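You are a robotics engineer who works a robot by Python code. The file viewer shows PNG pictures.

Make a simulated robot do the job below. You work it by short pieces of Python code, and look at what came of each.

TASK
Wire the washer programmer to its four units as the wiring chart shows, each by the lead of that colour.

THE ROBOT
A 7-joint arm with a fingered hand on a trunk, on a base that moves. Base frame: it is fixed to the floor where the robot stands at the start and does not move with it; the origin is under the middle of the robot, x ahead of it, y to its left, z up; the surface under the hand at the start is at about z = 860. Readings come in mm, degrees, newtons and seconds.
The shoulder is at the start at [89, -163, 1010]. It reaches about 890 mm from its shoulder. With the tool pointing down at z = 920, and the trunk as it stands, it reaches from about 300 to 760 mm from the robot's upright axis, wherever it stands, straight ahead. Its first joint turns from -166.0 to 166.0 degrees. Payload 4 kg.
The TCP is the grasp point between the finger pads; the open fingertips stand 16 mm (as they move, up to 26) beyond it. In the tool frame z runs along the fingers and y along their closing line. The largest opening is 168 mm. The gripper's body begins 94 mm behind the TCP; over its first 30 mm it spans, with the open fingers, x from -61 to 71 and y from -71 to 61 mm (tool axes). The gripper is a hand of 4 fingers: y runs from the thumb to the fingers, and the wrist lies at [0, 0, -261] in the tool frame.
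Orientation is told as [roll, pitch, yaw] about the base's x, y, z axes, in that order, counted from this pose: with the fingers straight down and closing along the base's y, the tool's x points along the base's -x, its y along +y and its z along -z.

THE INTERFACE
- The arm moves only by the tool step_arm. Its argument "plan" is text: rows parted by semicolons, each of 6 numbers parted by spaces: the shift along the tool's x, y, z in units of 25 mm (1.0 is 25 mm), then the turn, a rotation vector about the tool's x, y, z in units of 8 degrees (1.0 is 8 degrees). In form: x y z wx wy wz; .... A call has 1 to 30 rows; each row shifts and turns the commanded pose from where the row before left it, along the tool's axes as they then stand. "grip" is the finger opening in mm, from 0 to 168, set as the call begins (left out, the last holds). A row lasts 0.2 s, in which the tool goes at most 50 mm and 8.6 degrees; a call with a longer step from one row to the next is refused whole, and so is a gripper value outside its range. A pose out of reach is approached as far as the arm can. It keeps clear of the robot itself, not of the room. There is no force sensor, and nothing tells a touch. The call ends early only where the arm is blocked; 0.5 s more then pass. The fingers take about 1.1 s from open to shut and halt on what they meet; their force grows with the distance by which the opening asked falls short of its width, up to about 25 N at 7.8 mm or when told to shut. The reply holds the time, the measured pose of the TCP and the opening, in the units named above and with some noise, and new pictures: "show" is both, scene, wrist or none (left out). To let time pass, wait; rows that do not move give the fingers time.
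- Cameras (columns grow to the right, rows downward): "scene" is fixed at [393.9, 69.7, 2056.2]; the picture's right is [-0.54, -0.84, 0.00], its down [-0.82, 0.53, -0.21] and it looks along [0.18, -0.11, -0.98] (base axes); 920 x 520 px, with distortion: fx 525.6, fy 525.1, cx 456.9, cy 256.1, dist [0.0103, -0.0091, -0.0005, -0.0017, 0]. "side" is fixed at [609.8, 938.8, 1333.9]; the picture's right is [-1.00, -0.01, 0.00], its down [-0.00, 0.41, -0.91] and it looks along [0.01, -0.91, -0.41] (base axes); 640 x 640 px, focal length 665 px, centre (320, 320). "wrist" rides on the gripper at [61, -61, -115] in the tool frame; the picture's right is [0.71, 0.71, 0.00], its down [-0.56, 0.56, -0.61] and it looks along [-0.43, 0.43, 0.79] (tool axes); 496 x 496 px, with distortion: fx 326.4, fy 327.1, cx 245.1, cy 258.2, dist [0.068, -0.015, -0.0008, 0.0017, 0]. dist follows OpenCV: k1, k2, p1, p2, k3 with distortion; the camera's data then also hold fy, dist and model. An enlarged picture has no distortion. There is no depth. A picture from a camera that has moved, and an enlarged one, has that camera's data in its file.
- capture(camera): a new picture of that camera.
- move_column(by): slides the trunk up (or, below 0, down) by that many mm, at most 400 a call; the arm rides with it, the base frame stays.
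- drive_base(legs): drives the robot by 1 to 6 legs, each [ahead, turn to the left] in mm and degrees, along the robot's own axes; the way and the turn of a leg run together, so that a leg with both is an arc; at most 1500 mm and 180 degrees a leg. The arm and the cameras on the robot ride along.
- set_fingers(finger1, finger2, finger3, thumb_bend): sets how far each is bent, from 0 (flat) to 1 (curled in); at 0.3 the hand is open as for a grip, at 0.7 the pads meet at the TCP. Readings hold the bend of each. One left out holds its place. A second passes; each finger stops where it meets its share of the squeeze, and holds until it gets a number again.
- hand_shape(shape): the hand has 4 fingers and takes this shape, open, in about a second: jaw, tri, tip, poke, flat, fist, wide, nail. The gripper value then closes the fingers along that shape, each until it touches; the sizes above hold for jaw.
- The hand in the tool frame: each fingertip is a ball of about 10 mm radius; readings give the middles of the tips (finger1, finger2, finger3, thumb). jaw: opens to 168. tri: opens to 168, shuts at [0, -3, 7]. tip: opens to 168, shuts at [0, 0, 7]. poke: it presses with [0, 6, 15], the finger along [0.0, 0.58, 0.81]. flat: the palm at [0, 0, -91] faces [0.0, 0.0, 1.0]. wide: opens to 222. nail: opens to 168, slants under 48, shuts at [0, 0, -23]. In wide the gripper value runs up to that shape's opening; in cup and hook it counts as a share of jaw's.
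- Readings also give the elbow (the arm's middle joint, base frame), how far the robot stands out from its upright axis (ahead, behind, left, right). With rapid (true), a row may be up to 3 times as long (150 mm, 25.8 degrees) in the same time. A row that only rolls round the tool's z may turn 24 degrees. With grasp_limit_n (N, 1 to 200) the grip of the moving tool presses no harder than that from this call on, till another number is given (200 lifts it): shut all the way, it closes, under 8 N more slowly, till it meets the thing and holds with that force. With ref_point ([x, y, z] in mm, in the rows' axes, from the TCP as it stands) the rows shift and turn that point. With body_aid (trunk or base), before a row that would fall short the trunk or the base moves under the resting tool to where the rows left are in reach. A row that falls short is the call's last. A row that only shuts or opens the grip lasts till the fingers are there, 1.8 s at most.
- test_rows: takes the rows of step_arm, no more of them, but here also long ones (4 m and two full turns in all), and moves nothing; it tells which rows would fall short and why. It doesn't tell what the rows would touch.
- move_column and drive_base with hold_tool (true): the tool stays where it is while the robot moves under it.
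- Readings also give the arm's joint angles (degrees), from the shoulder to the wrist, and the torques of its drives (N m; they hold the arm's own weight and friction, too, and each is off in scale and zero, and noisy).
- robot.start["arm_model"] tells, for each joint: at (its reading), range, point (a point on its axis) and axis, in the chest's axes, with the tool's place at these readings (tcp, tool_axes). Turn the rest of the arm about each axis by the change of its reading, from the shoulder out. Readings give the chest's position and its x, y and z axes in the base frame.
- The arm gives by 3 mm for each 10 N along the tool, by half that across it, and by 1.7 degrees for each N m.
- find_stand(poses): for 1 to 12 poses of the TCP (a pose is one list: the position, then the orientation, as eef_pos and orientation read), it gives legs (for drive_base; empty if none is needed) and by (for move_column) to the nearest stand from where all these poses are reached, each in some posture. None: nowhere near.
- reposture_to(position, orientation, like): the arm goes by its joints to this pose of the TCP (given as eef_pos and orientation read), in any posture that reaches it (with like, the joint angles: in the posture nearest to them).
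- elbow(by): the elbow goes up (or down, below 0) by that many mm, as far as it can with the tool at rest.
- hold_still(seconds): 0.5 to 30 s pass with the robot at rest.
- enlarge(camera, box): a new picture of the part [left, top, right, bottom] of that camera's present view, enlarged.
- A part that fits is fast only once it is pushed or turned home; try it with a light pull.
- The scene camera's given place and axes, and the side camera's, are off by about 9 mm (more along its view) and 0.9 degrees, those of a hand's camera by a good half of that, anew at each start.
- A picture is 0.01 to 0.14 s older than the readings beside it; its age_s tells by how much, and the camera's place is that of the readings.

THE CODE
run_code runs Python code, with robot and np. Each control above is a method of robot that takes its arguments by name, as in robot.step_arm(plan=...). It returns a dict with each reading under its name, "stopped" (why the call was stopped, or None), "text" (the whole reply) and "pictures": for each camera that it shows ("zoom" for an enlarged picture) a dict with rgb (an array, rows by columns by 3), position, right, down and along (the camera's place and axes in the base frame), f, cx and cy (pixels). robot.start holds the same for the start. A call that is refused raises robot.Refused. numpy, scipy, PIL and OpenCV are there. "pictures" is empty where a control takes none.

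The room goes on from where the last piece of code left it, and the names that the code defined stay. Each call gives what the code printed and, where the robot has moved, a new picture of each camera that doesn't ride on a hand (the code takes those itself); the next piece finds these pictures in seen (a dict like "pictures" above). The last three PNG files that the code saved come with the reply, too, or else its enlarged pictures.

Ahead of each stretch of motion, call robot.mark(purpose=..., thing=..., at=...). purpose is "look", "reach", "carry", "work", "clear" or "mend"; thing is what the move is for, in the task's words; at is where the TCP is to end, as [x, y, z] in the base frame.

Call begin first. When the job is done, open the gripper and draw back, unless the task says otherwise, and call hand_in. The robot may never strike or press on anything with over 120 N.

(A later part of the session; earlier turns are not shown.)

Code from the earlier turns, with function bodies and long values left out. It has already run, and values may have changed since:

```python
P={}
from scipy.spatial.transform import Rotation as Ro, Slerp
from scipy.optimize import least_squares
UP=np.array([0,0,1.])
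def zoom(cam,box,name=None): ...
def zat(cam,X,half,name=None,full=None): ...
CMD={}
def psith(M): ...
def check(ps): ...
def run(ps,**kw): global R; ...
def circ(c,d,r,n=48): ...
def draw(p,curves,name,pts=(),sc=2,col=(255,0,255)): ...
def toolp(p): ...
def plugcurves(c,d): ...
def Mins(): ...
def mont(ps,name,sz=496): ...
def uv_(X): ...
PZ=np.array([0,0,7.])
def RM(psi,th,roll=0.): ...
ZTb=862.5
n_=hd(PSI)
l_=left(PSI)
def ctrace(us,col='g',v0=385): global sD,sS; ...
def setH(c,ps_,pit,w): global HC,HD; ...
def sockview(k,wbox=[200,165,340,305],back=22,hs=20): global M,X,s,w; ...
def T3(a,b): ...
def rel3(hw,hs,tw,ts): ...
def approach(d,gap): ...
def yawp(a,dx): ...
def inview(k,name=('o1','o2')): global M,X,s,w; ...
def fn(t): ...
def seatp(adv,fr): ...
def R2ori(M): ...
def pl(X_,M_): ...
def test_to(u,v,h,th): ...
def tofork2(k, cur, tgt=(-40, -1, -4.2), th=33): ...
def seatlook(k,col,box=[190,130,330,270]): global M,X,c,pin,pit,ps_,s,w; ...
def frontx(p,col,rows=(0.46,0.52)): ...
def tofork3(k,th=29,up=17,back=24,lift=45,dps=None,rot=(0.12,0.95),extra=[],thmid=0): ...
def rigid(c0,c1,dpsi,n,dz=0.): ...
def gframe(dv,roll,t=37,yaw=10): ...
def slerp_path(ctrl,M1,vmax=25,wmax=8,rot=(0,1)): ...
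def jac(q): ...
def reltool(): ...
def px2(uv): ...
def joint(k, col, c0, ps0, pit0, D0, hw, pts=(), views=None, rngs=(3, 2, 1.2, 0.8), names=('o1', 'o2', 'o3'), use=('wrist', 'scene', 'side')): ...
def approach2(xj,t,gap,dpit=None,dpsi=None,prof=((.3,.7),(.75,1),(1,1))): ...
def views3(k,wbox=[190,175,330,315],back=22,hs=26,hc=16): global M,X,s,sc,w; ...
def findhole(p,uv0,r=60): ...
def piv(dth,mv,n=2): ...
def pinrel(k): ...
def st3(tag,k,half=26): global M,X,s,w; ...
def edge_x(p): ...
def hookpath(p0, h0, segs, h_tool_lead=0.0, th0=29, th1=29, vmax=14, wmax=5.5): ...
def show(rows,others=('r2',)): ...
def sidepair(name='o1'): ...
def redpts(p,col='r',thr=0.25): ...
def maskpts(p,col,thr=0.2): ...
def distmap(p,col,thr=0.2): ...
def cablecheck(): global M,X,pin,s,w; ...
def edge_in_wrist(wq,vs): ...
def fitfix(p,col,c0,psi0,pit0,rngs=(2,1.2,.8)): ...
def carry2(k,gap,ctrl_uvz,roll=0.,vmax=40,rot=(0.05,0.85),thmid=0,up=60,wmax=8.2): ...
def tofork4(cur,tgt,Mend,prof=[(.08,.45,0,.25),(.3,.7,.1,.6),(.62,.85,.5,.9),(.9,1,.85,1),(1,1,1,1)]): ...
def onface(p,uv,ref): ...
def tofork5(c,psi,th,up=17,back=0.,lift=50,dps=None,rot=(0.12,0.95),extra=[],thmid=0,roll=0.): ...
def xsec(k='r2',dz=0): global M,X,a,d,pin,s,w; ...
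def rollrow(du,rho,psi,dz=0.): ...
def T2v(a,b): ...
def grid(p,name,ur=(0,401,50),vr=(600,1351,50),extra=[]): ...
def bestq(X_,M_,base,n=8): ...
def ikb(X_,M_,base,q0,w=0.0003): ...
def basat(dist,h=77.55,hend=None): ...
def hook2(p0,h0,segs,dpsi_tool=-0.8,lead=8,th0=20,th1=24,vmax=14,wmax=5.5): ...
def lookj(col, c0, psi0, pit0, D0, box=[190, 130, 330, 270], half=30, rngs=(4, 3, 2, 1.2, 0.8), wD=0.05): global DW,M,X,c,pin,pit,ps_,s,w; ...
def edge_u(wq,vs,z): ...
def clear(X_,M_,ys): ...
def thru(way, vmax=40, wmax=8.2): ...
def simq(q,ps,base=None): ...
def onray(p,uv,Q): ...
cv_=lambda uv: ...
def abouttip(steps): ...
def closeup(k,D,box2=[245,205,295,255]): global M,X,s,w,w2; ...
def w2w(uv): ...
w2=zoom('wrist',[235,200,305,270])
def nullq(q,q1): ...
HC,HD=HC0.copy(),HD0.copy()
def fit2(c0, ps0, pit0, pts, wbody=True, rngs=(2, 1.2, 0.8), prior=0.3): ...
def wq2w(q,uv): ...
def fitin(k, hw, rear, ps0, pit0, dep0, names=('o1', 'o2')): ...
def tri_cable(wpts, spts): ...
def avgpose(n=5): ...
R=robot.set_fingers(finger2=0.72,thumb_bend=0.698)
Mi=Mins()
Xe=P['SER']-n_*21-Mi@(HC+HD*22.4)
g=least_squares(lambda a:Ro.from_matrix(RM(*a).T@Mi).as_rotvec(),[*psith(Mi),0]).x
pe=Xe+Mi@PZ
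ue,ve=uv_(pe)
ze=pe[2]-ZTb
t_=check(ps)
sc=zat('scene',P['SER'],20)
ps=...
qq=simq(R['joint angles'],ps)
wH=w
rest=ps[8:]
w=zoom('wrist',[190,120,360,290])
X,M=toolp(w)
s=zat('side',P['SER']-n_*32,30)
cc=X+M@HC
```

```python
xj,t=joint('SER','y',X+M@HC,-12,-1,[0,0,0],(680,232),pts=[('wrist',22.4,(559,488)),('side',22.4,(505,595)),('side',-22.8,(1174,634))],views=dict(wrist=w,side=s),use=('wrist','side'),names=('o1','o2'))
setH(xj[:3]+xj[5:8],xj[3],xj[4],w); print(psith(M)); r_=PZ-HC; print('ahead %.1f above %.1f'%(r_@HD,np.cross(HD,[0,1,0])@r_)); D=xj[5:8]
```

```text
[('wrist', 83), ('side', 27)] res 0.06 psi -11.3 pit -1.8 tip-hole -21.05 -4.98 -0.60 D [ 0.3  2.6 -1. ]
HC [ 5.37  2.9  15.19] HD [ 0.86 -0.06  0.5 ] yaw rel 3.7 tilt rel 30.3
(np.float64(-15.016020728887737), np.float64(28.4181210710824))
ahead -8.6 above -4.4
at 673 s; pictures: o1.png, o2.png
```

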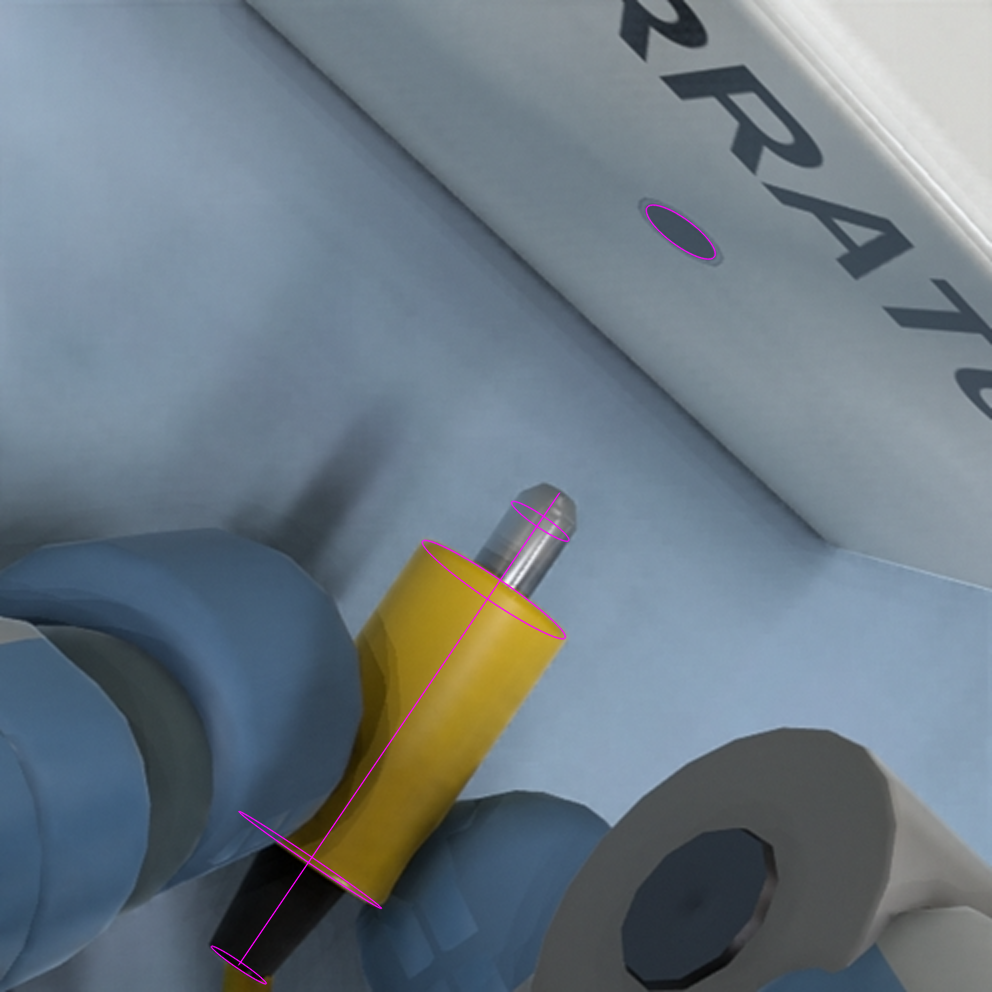

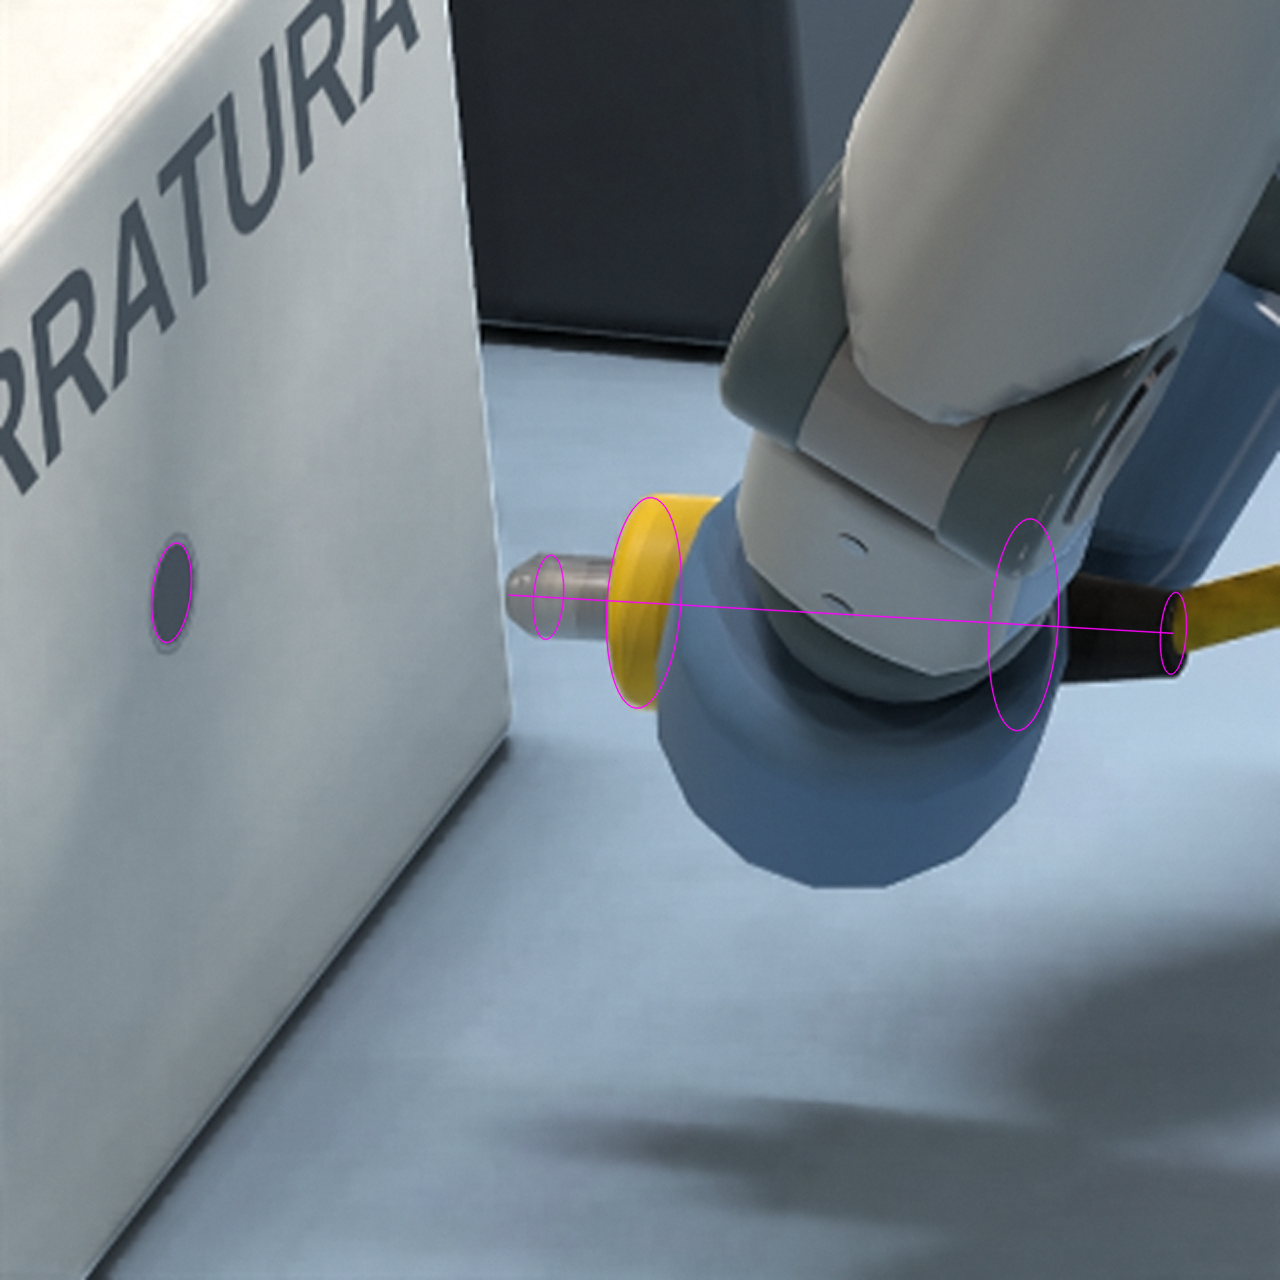

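```python
ps,mv=approach2(xj,t,3.0); print(mv@n_,mv@l_,mv[2],psith(ps[-1][1]))
robot.mark(purpose='work',thing='second yellow plug into the SERRATURA socket',at=ps[-1][0].round(0).tolist())
run(ps); print(R['fingertips'][1::2]); TQb=np.array(R['joint torques'])
def close2(k):
    global w,w2,s,X,M
    w=zoom('wrist',[205,160,335,290]); X,M=toolp(w); s=zat('side',P[k]-n_*22,24)
    w2=zoom('wrist',[260,170,315,225]); draw(w2,plugcurves(X+M@HC,M@HD),'o1'); draw(s,plugcurves(X+M@HC-D,M@HD)+[circ(P[k],n_,3.2)],'o2')
close2('SER')
```

```text
18.052543567552416 4.977980302554845 0.6030176720075815 (np.float64(-16.160165352971884), np.float64(30.057001773893845))
t 673.7 pos [759.0, 147.9, 909.9] err [-1.81, 2.33, -1.53] [0.18, -0.2, -0.04] q [67.7, -71.7, 34.6, 93.8, 15.2, 23.7, 109.2] stopped None
[[0.1, 18.6, 9.7], [0.0, -10.1, 8.9]]
at 674 s; pictures: scene, side, o1.png, o2.png
```

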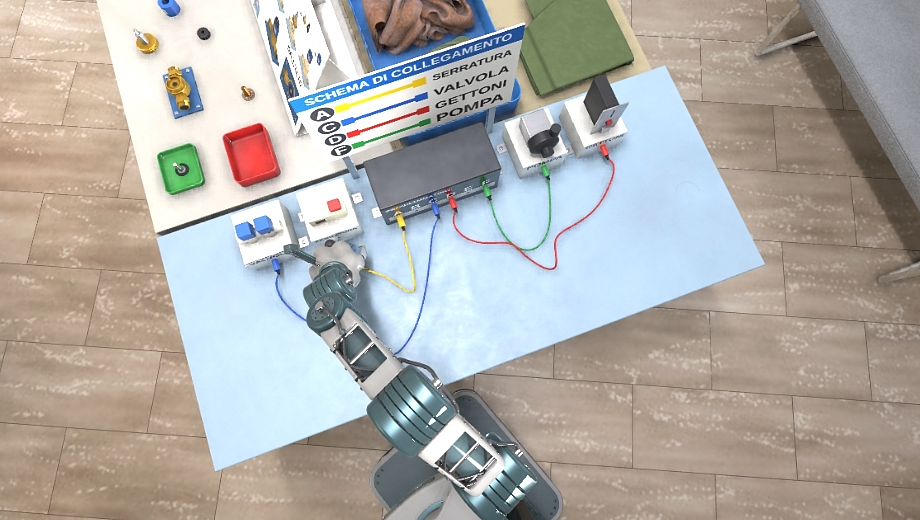

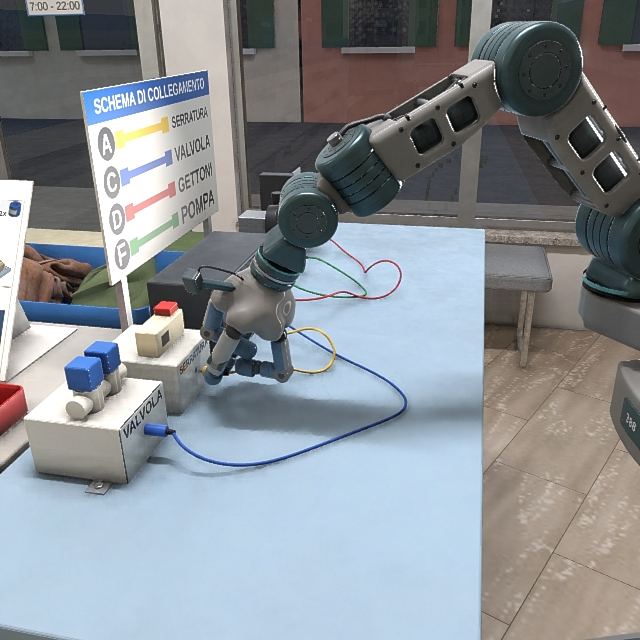

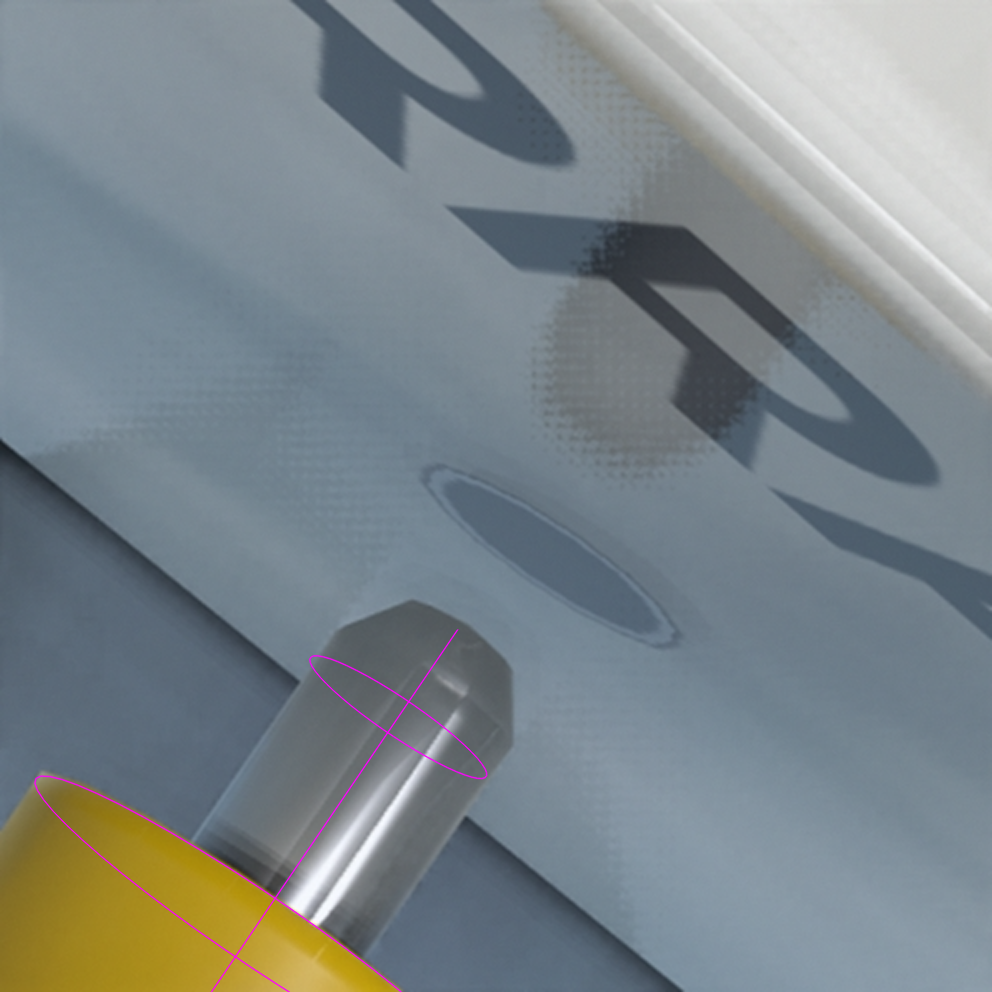

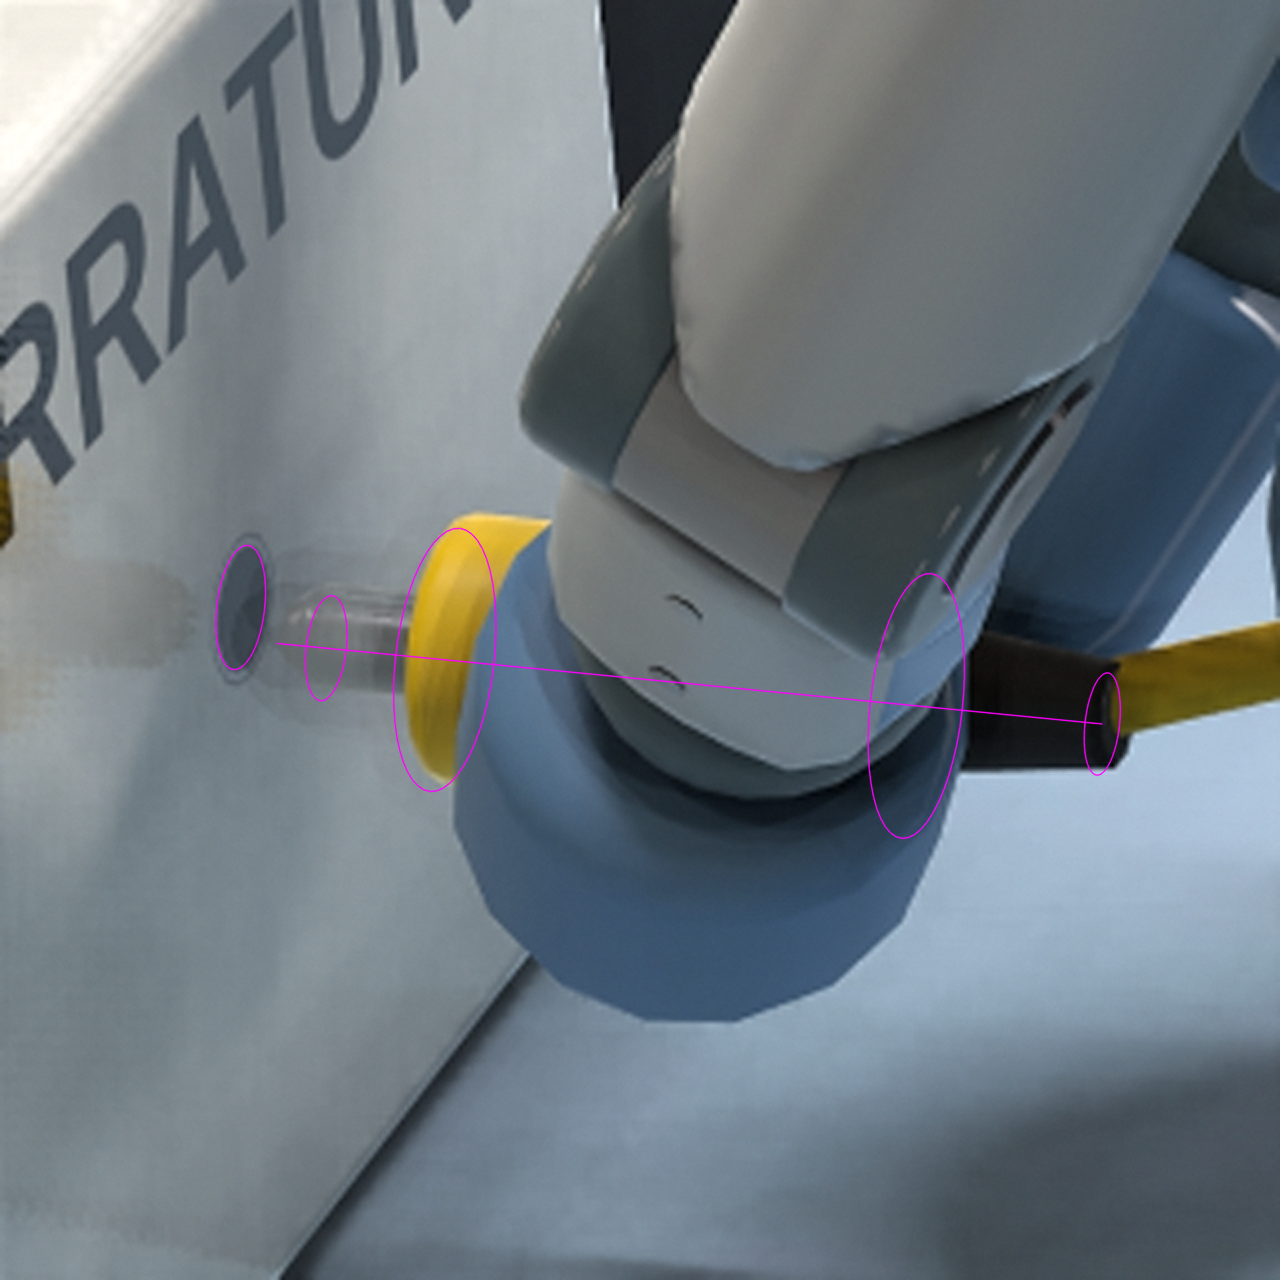

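```python
xj,t=joint('SER','y',X+M@HC-D,-12,0,D,w2w((551,556)),pts=[('wrist',22.4,w2w((466,618))),('side',22.4,(284,636)),('side',-22.8,(1114,714))],views=dict(wrist=w,side=s),use=('wrist','side'),names=('o1','o2'))
setH(xj[:3]+xj[5:8],xj[3],xj[4],w); print(psith(M)); r_=PZ-HC; print('ahead %.1f above %.1f'%(r_@HD,np.cross(HD,[0,1,0])@r_)); D=xj[5:8]
print(rel3(w2w((551,556)),(241,607),w2w((466,618)),(284,636)))
```

```text
[('wrist', 82), ('side', 26)] res 0.07 psi -12.8 pit -0.5 tip-hole -2.67 0.33 -1.19 D [0.5 4.3 0.2]
HC [ 5.72  2.44 14.21] HD [ 0.86 -0.06  0.51] yaw rel 3.3 tilt rel 30.7
(np.float64(-16.14818838958018), np.float64(30.18892143257824))
ahead -8.4 above -3.3
tip-hole along -2.28 left 0.30 up -1.31 [0.72 0.78] [793.98 137.99 904.97]
[-2.16  0.78 -1.31]
at 674 s; pictures: o1.png, o2.png
```

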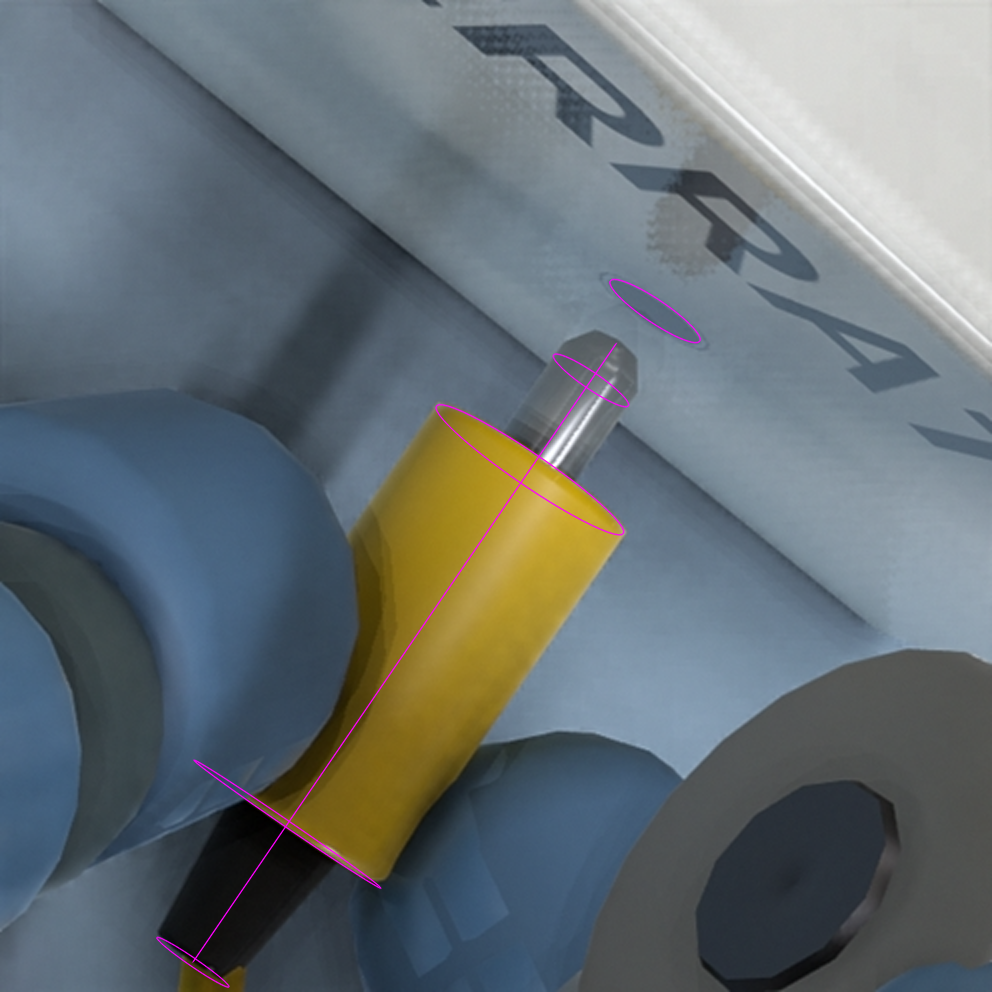

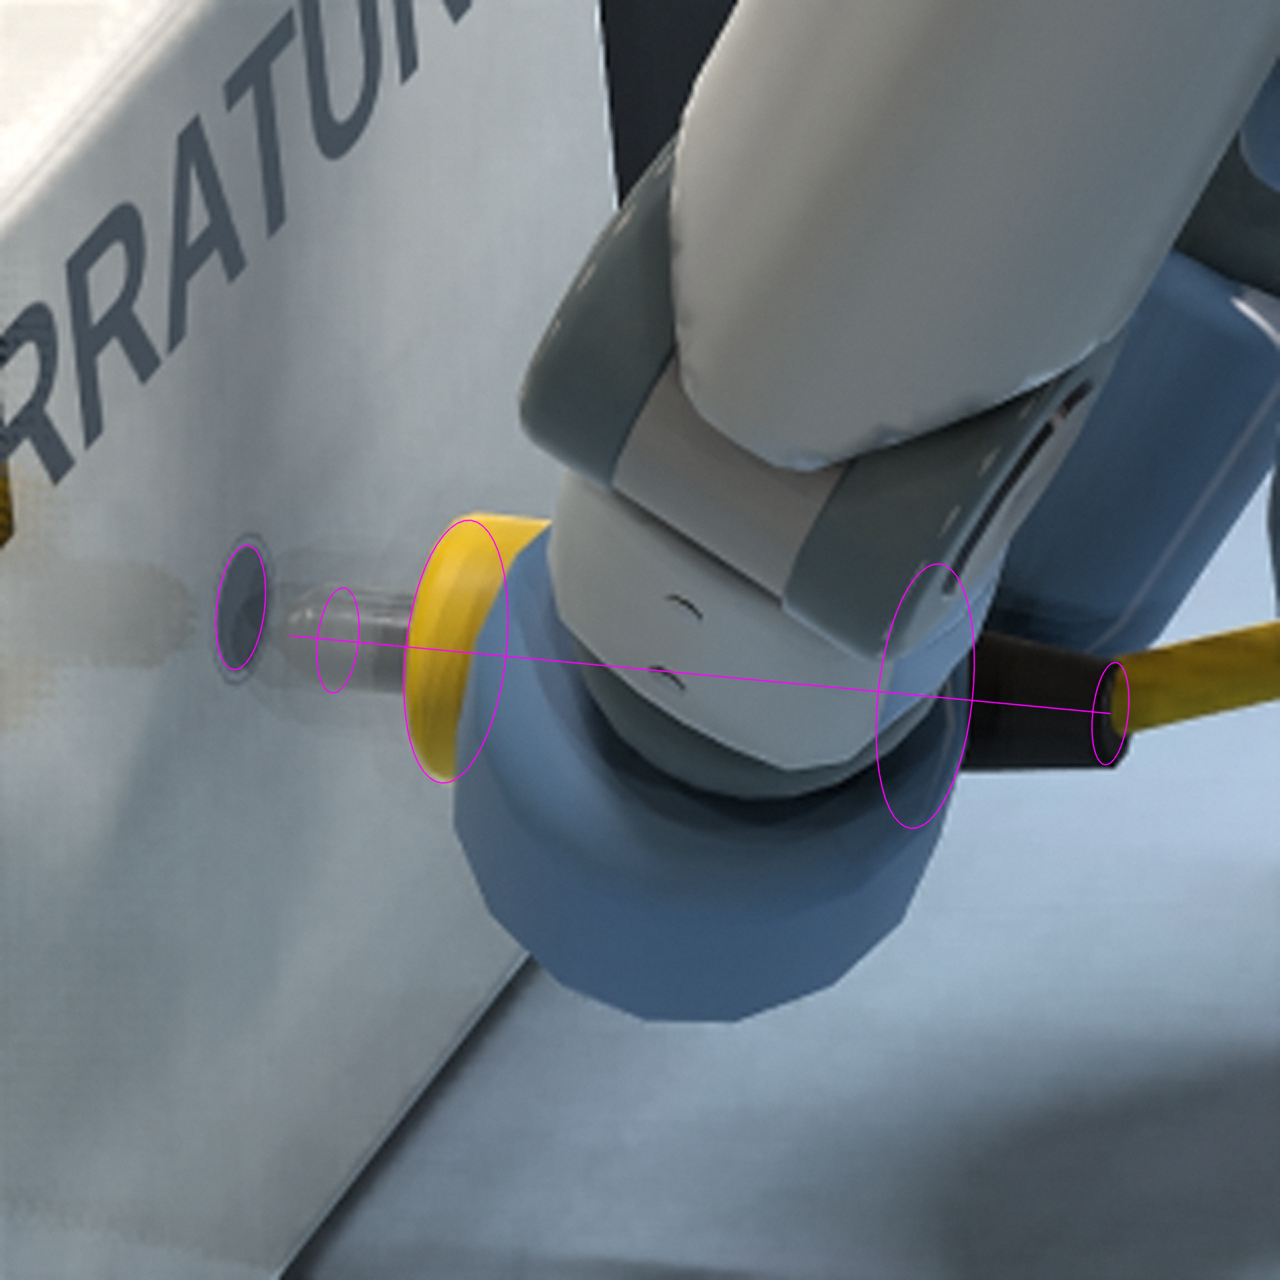

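```python
seq=[];seqs=[]; st3('before','SER',24)
run(abouttip([(.6,-.3,1.4,0,0),(2.6,-.3,1.6,0,0),(5,-.3,1.7,0,0),(7.5,-.3,1.8,0,0)]))
st3('in','SER',24); mont(seqs[-2:],'o2',800); mont(seq[-2:],'o1',800)
```

```text
before 673.7 pinch rel socket (wrist frame) -33.5 7.8 2.6 [0.1, 18.6, 9.7] [0.0, -10.1, 8.9] [0. 0. 0.]
t 674.8 pos [765.8, 147.1, 912.9] err [-2.27, 3.43, -0.33] [0.21, -0.1, -0.04] q [66.9, -70.4, 35.1, 92.3, 15.1, 24.7, 108.6] stopped None
in 674.8 pinch rel socket (wrist frame) -28.2 7.5 5.8 [0.1, 18.6, 9.7] [0.0, -10.1, 8.9] [-5.1 -0.2  1.2]
at 675 s; pictures: scene, side, o2.png, o1.png
```

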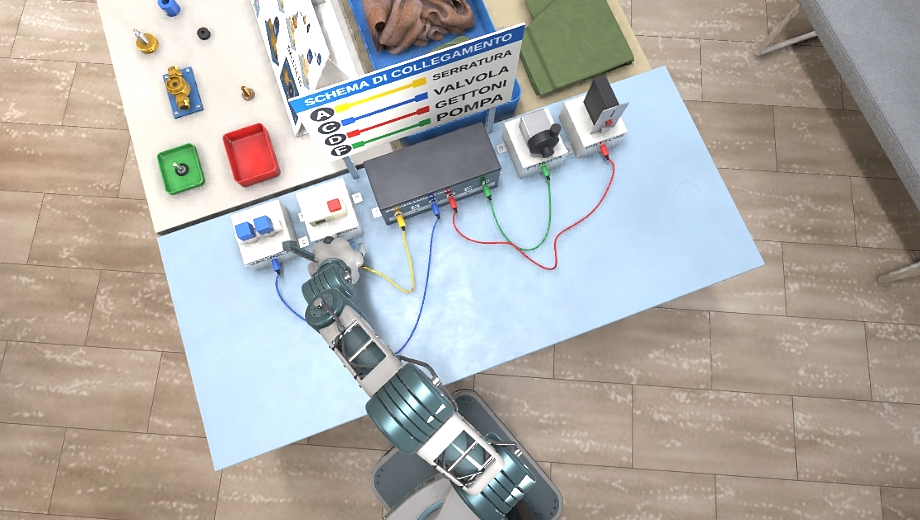

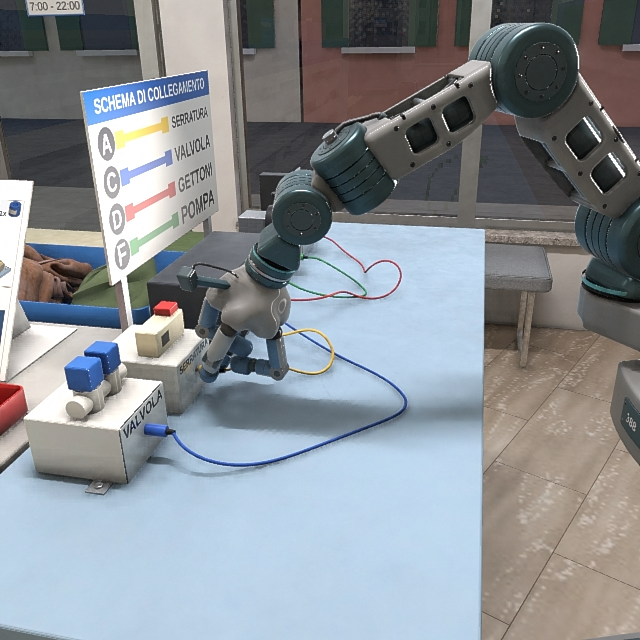

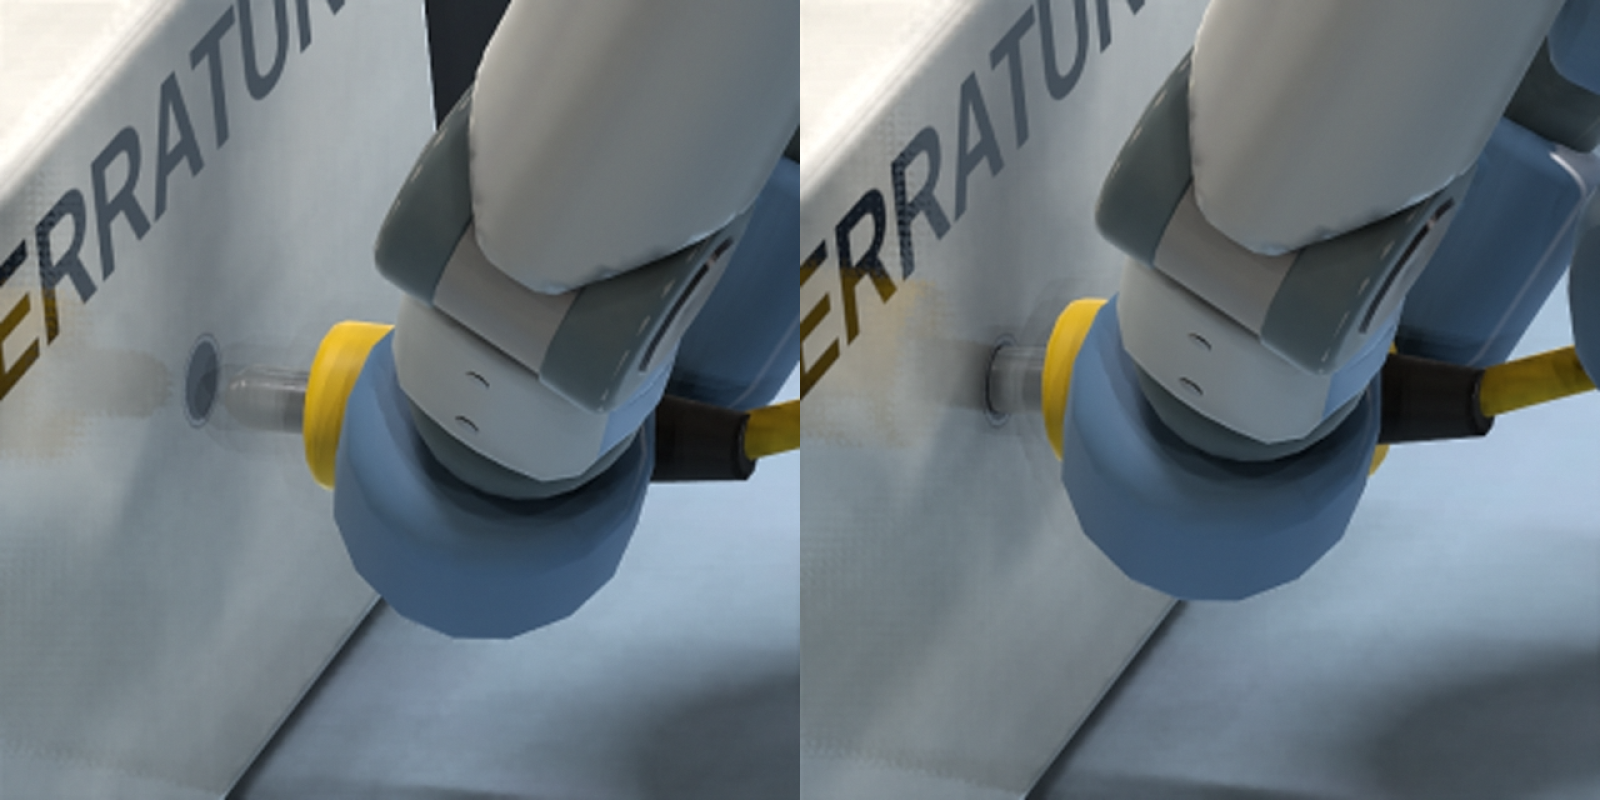

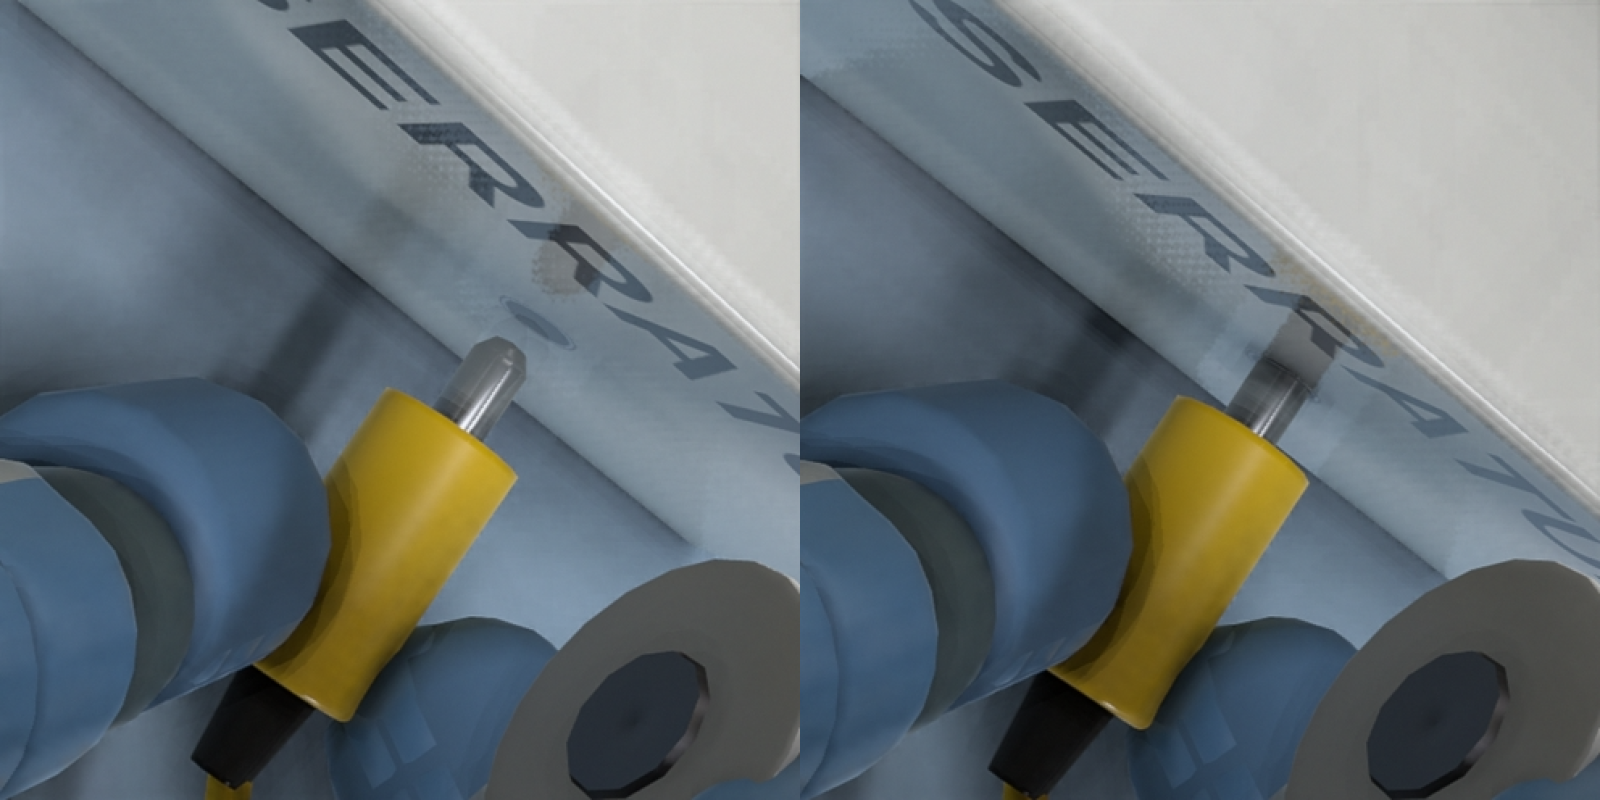

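```python
X0=CMD['X'].copy(); M0=CMD['M']
run([(X0+n_*1.3-UP*.4,M0),(X0+n_*2.6-UP*.7,M0),(X0+n_*3.8-UP*.8,M0)])
st3('in2','SER',24); mont(seqs[-2:],'o2',800); mont(seq[-2:],'o1',800)
```

```text
t 675.8 pos [768.5, 146.1, 911.6] err [-3.28, 3.25, -0.83] [0.21, -0.1, -0.04] q [66.6, -69.7, 35.7, 91.6, 14.9, 24.8, 108.3] stopped None
in2 675.8 pinch rel socket (wrist frame) -23.8 5.4 5.2 [0.1, 18.6, 9.7] [0.4, -8.1, 8.3] [-6.2  0.1  1.8]
at 676 s; pictures: scene, side, o2.png, o1.png
```

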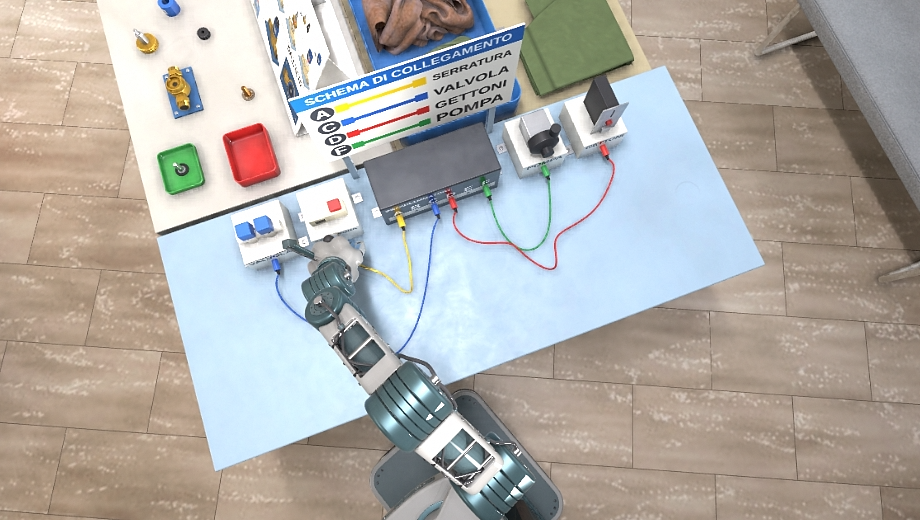

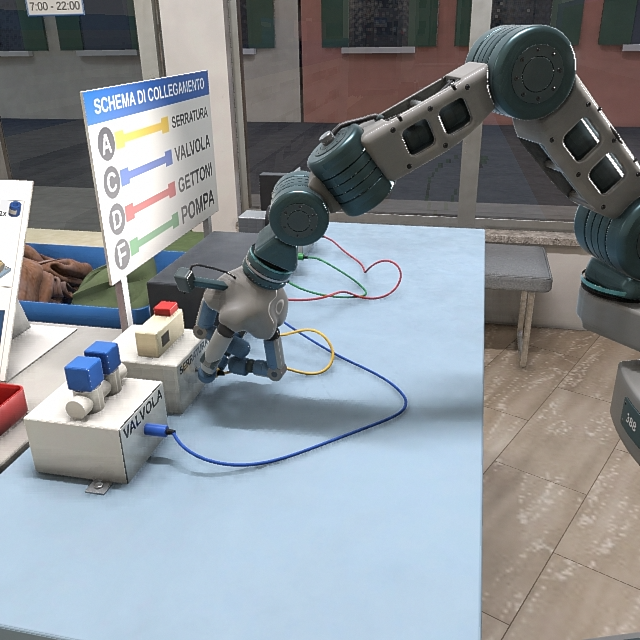

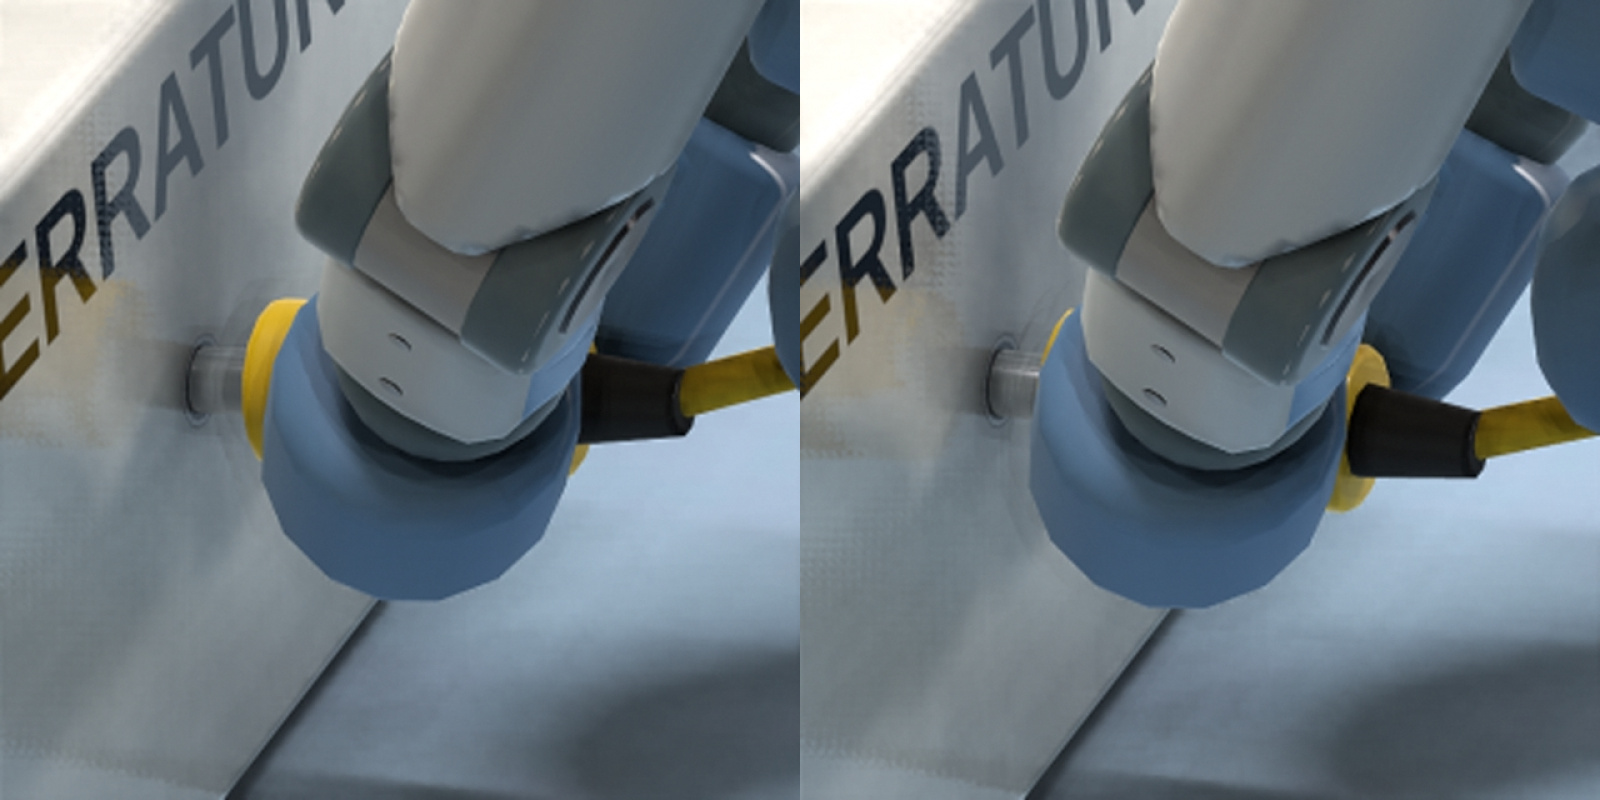

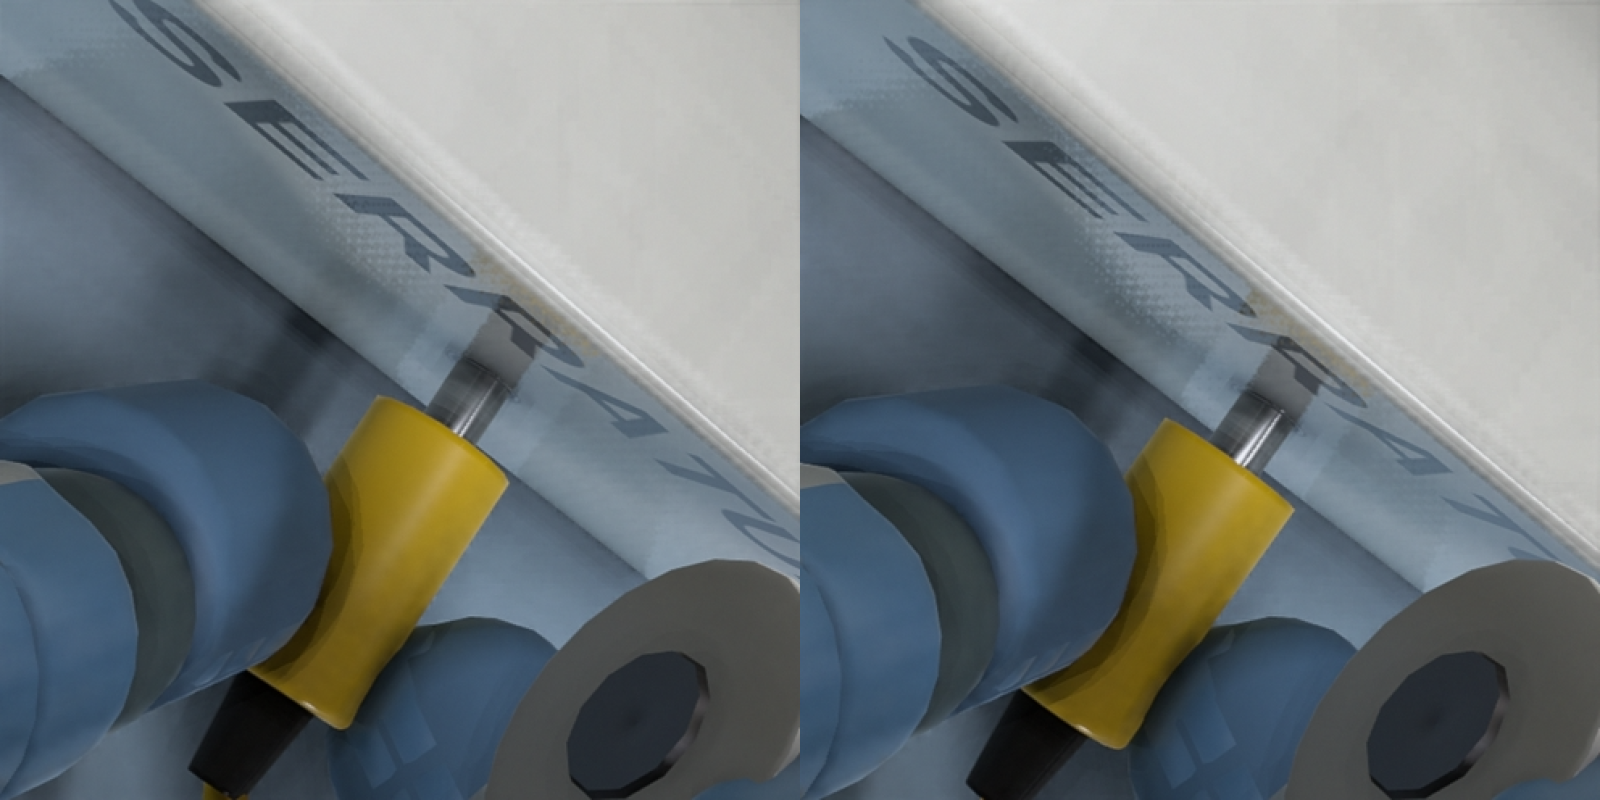

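```python
w=zoom('wrist',[205,170,335,300]); X,M=toolp(w); s=zat('side',P['SER']-n_*18,24)
wq=zoom('wrist',[255,190,305,240]); im=wq['rgb'].astype(float); q=dict(wq); q['rgb']=np.clip((im-im.mean())*2.2+128,0,255).astype('uint8'); draw(q,[],'o1')
sq=zat('side',P['SER']-n_*4,8); draw(sq,[circ(P['SER'],n_,3.2)],'o2'); draw(s,[circ(P['SER'],n_,3.2)],'o3')
```

```text
at 676 s; pictures: o1.png, o2.png, o3.png
```

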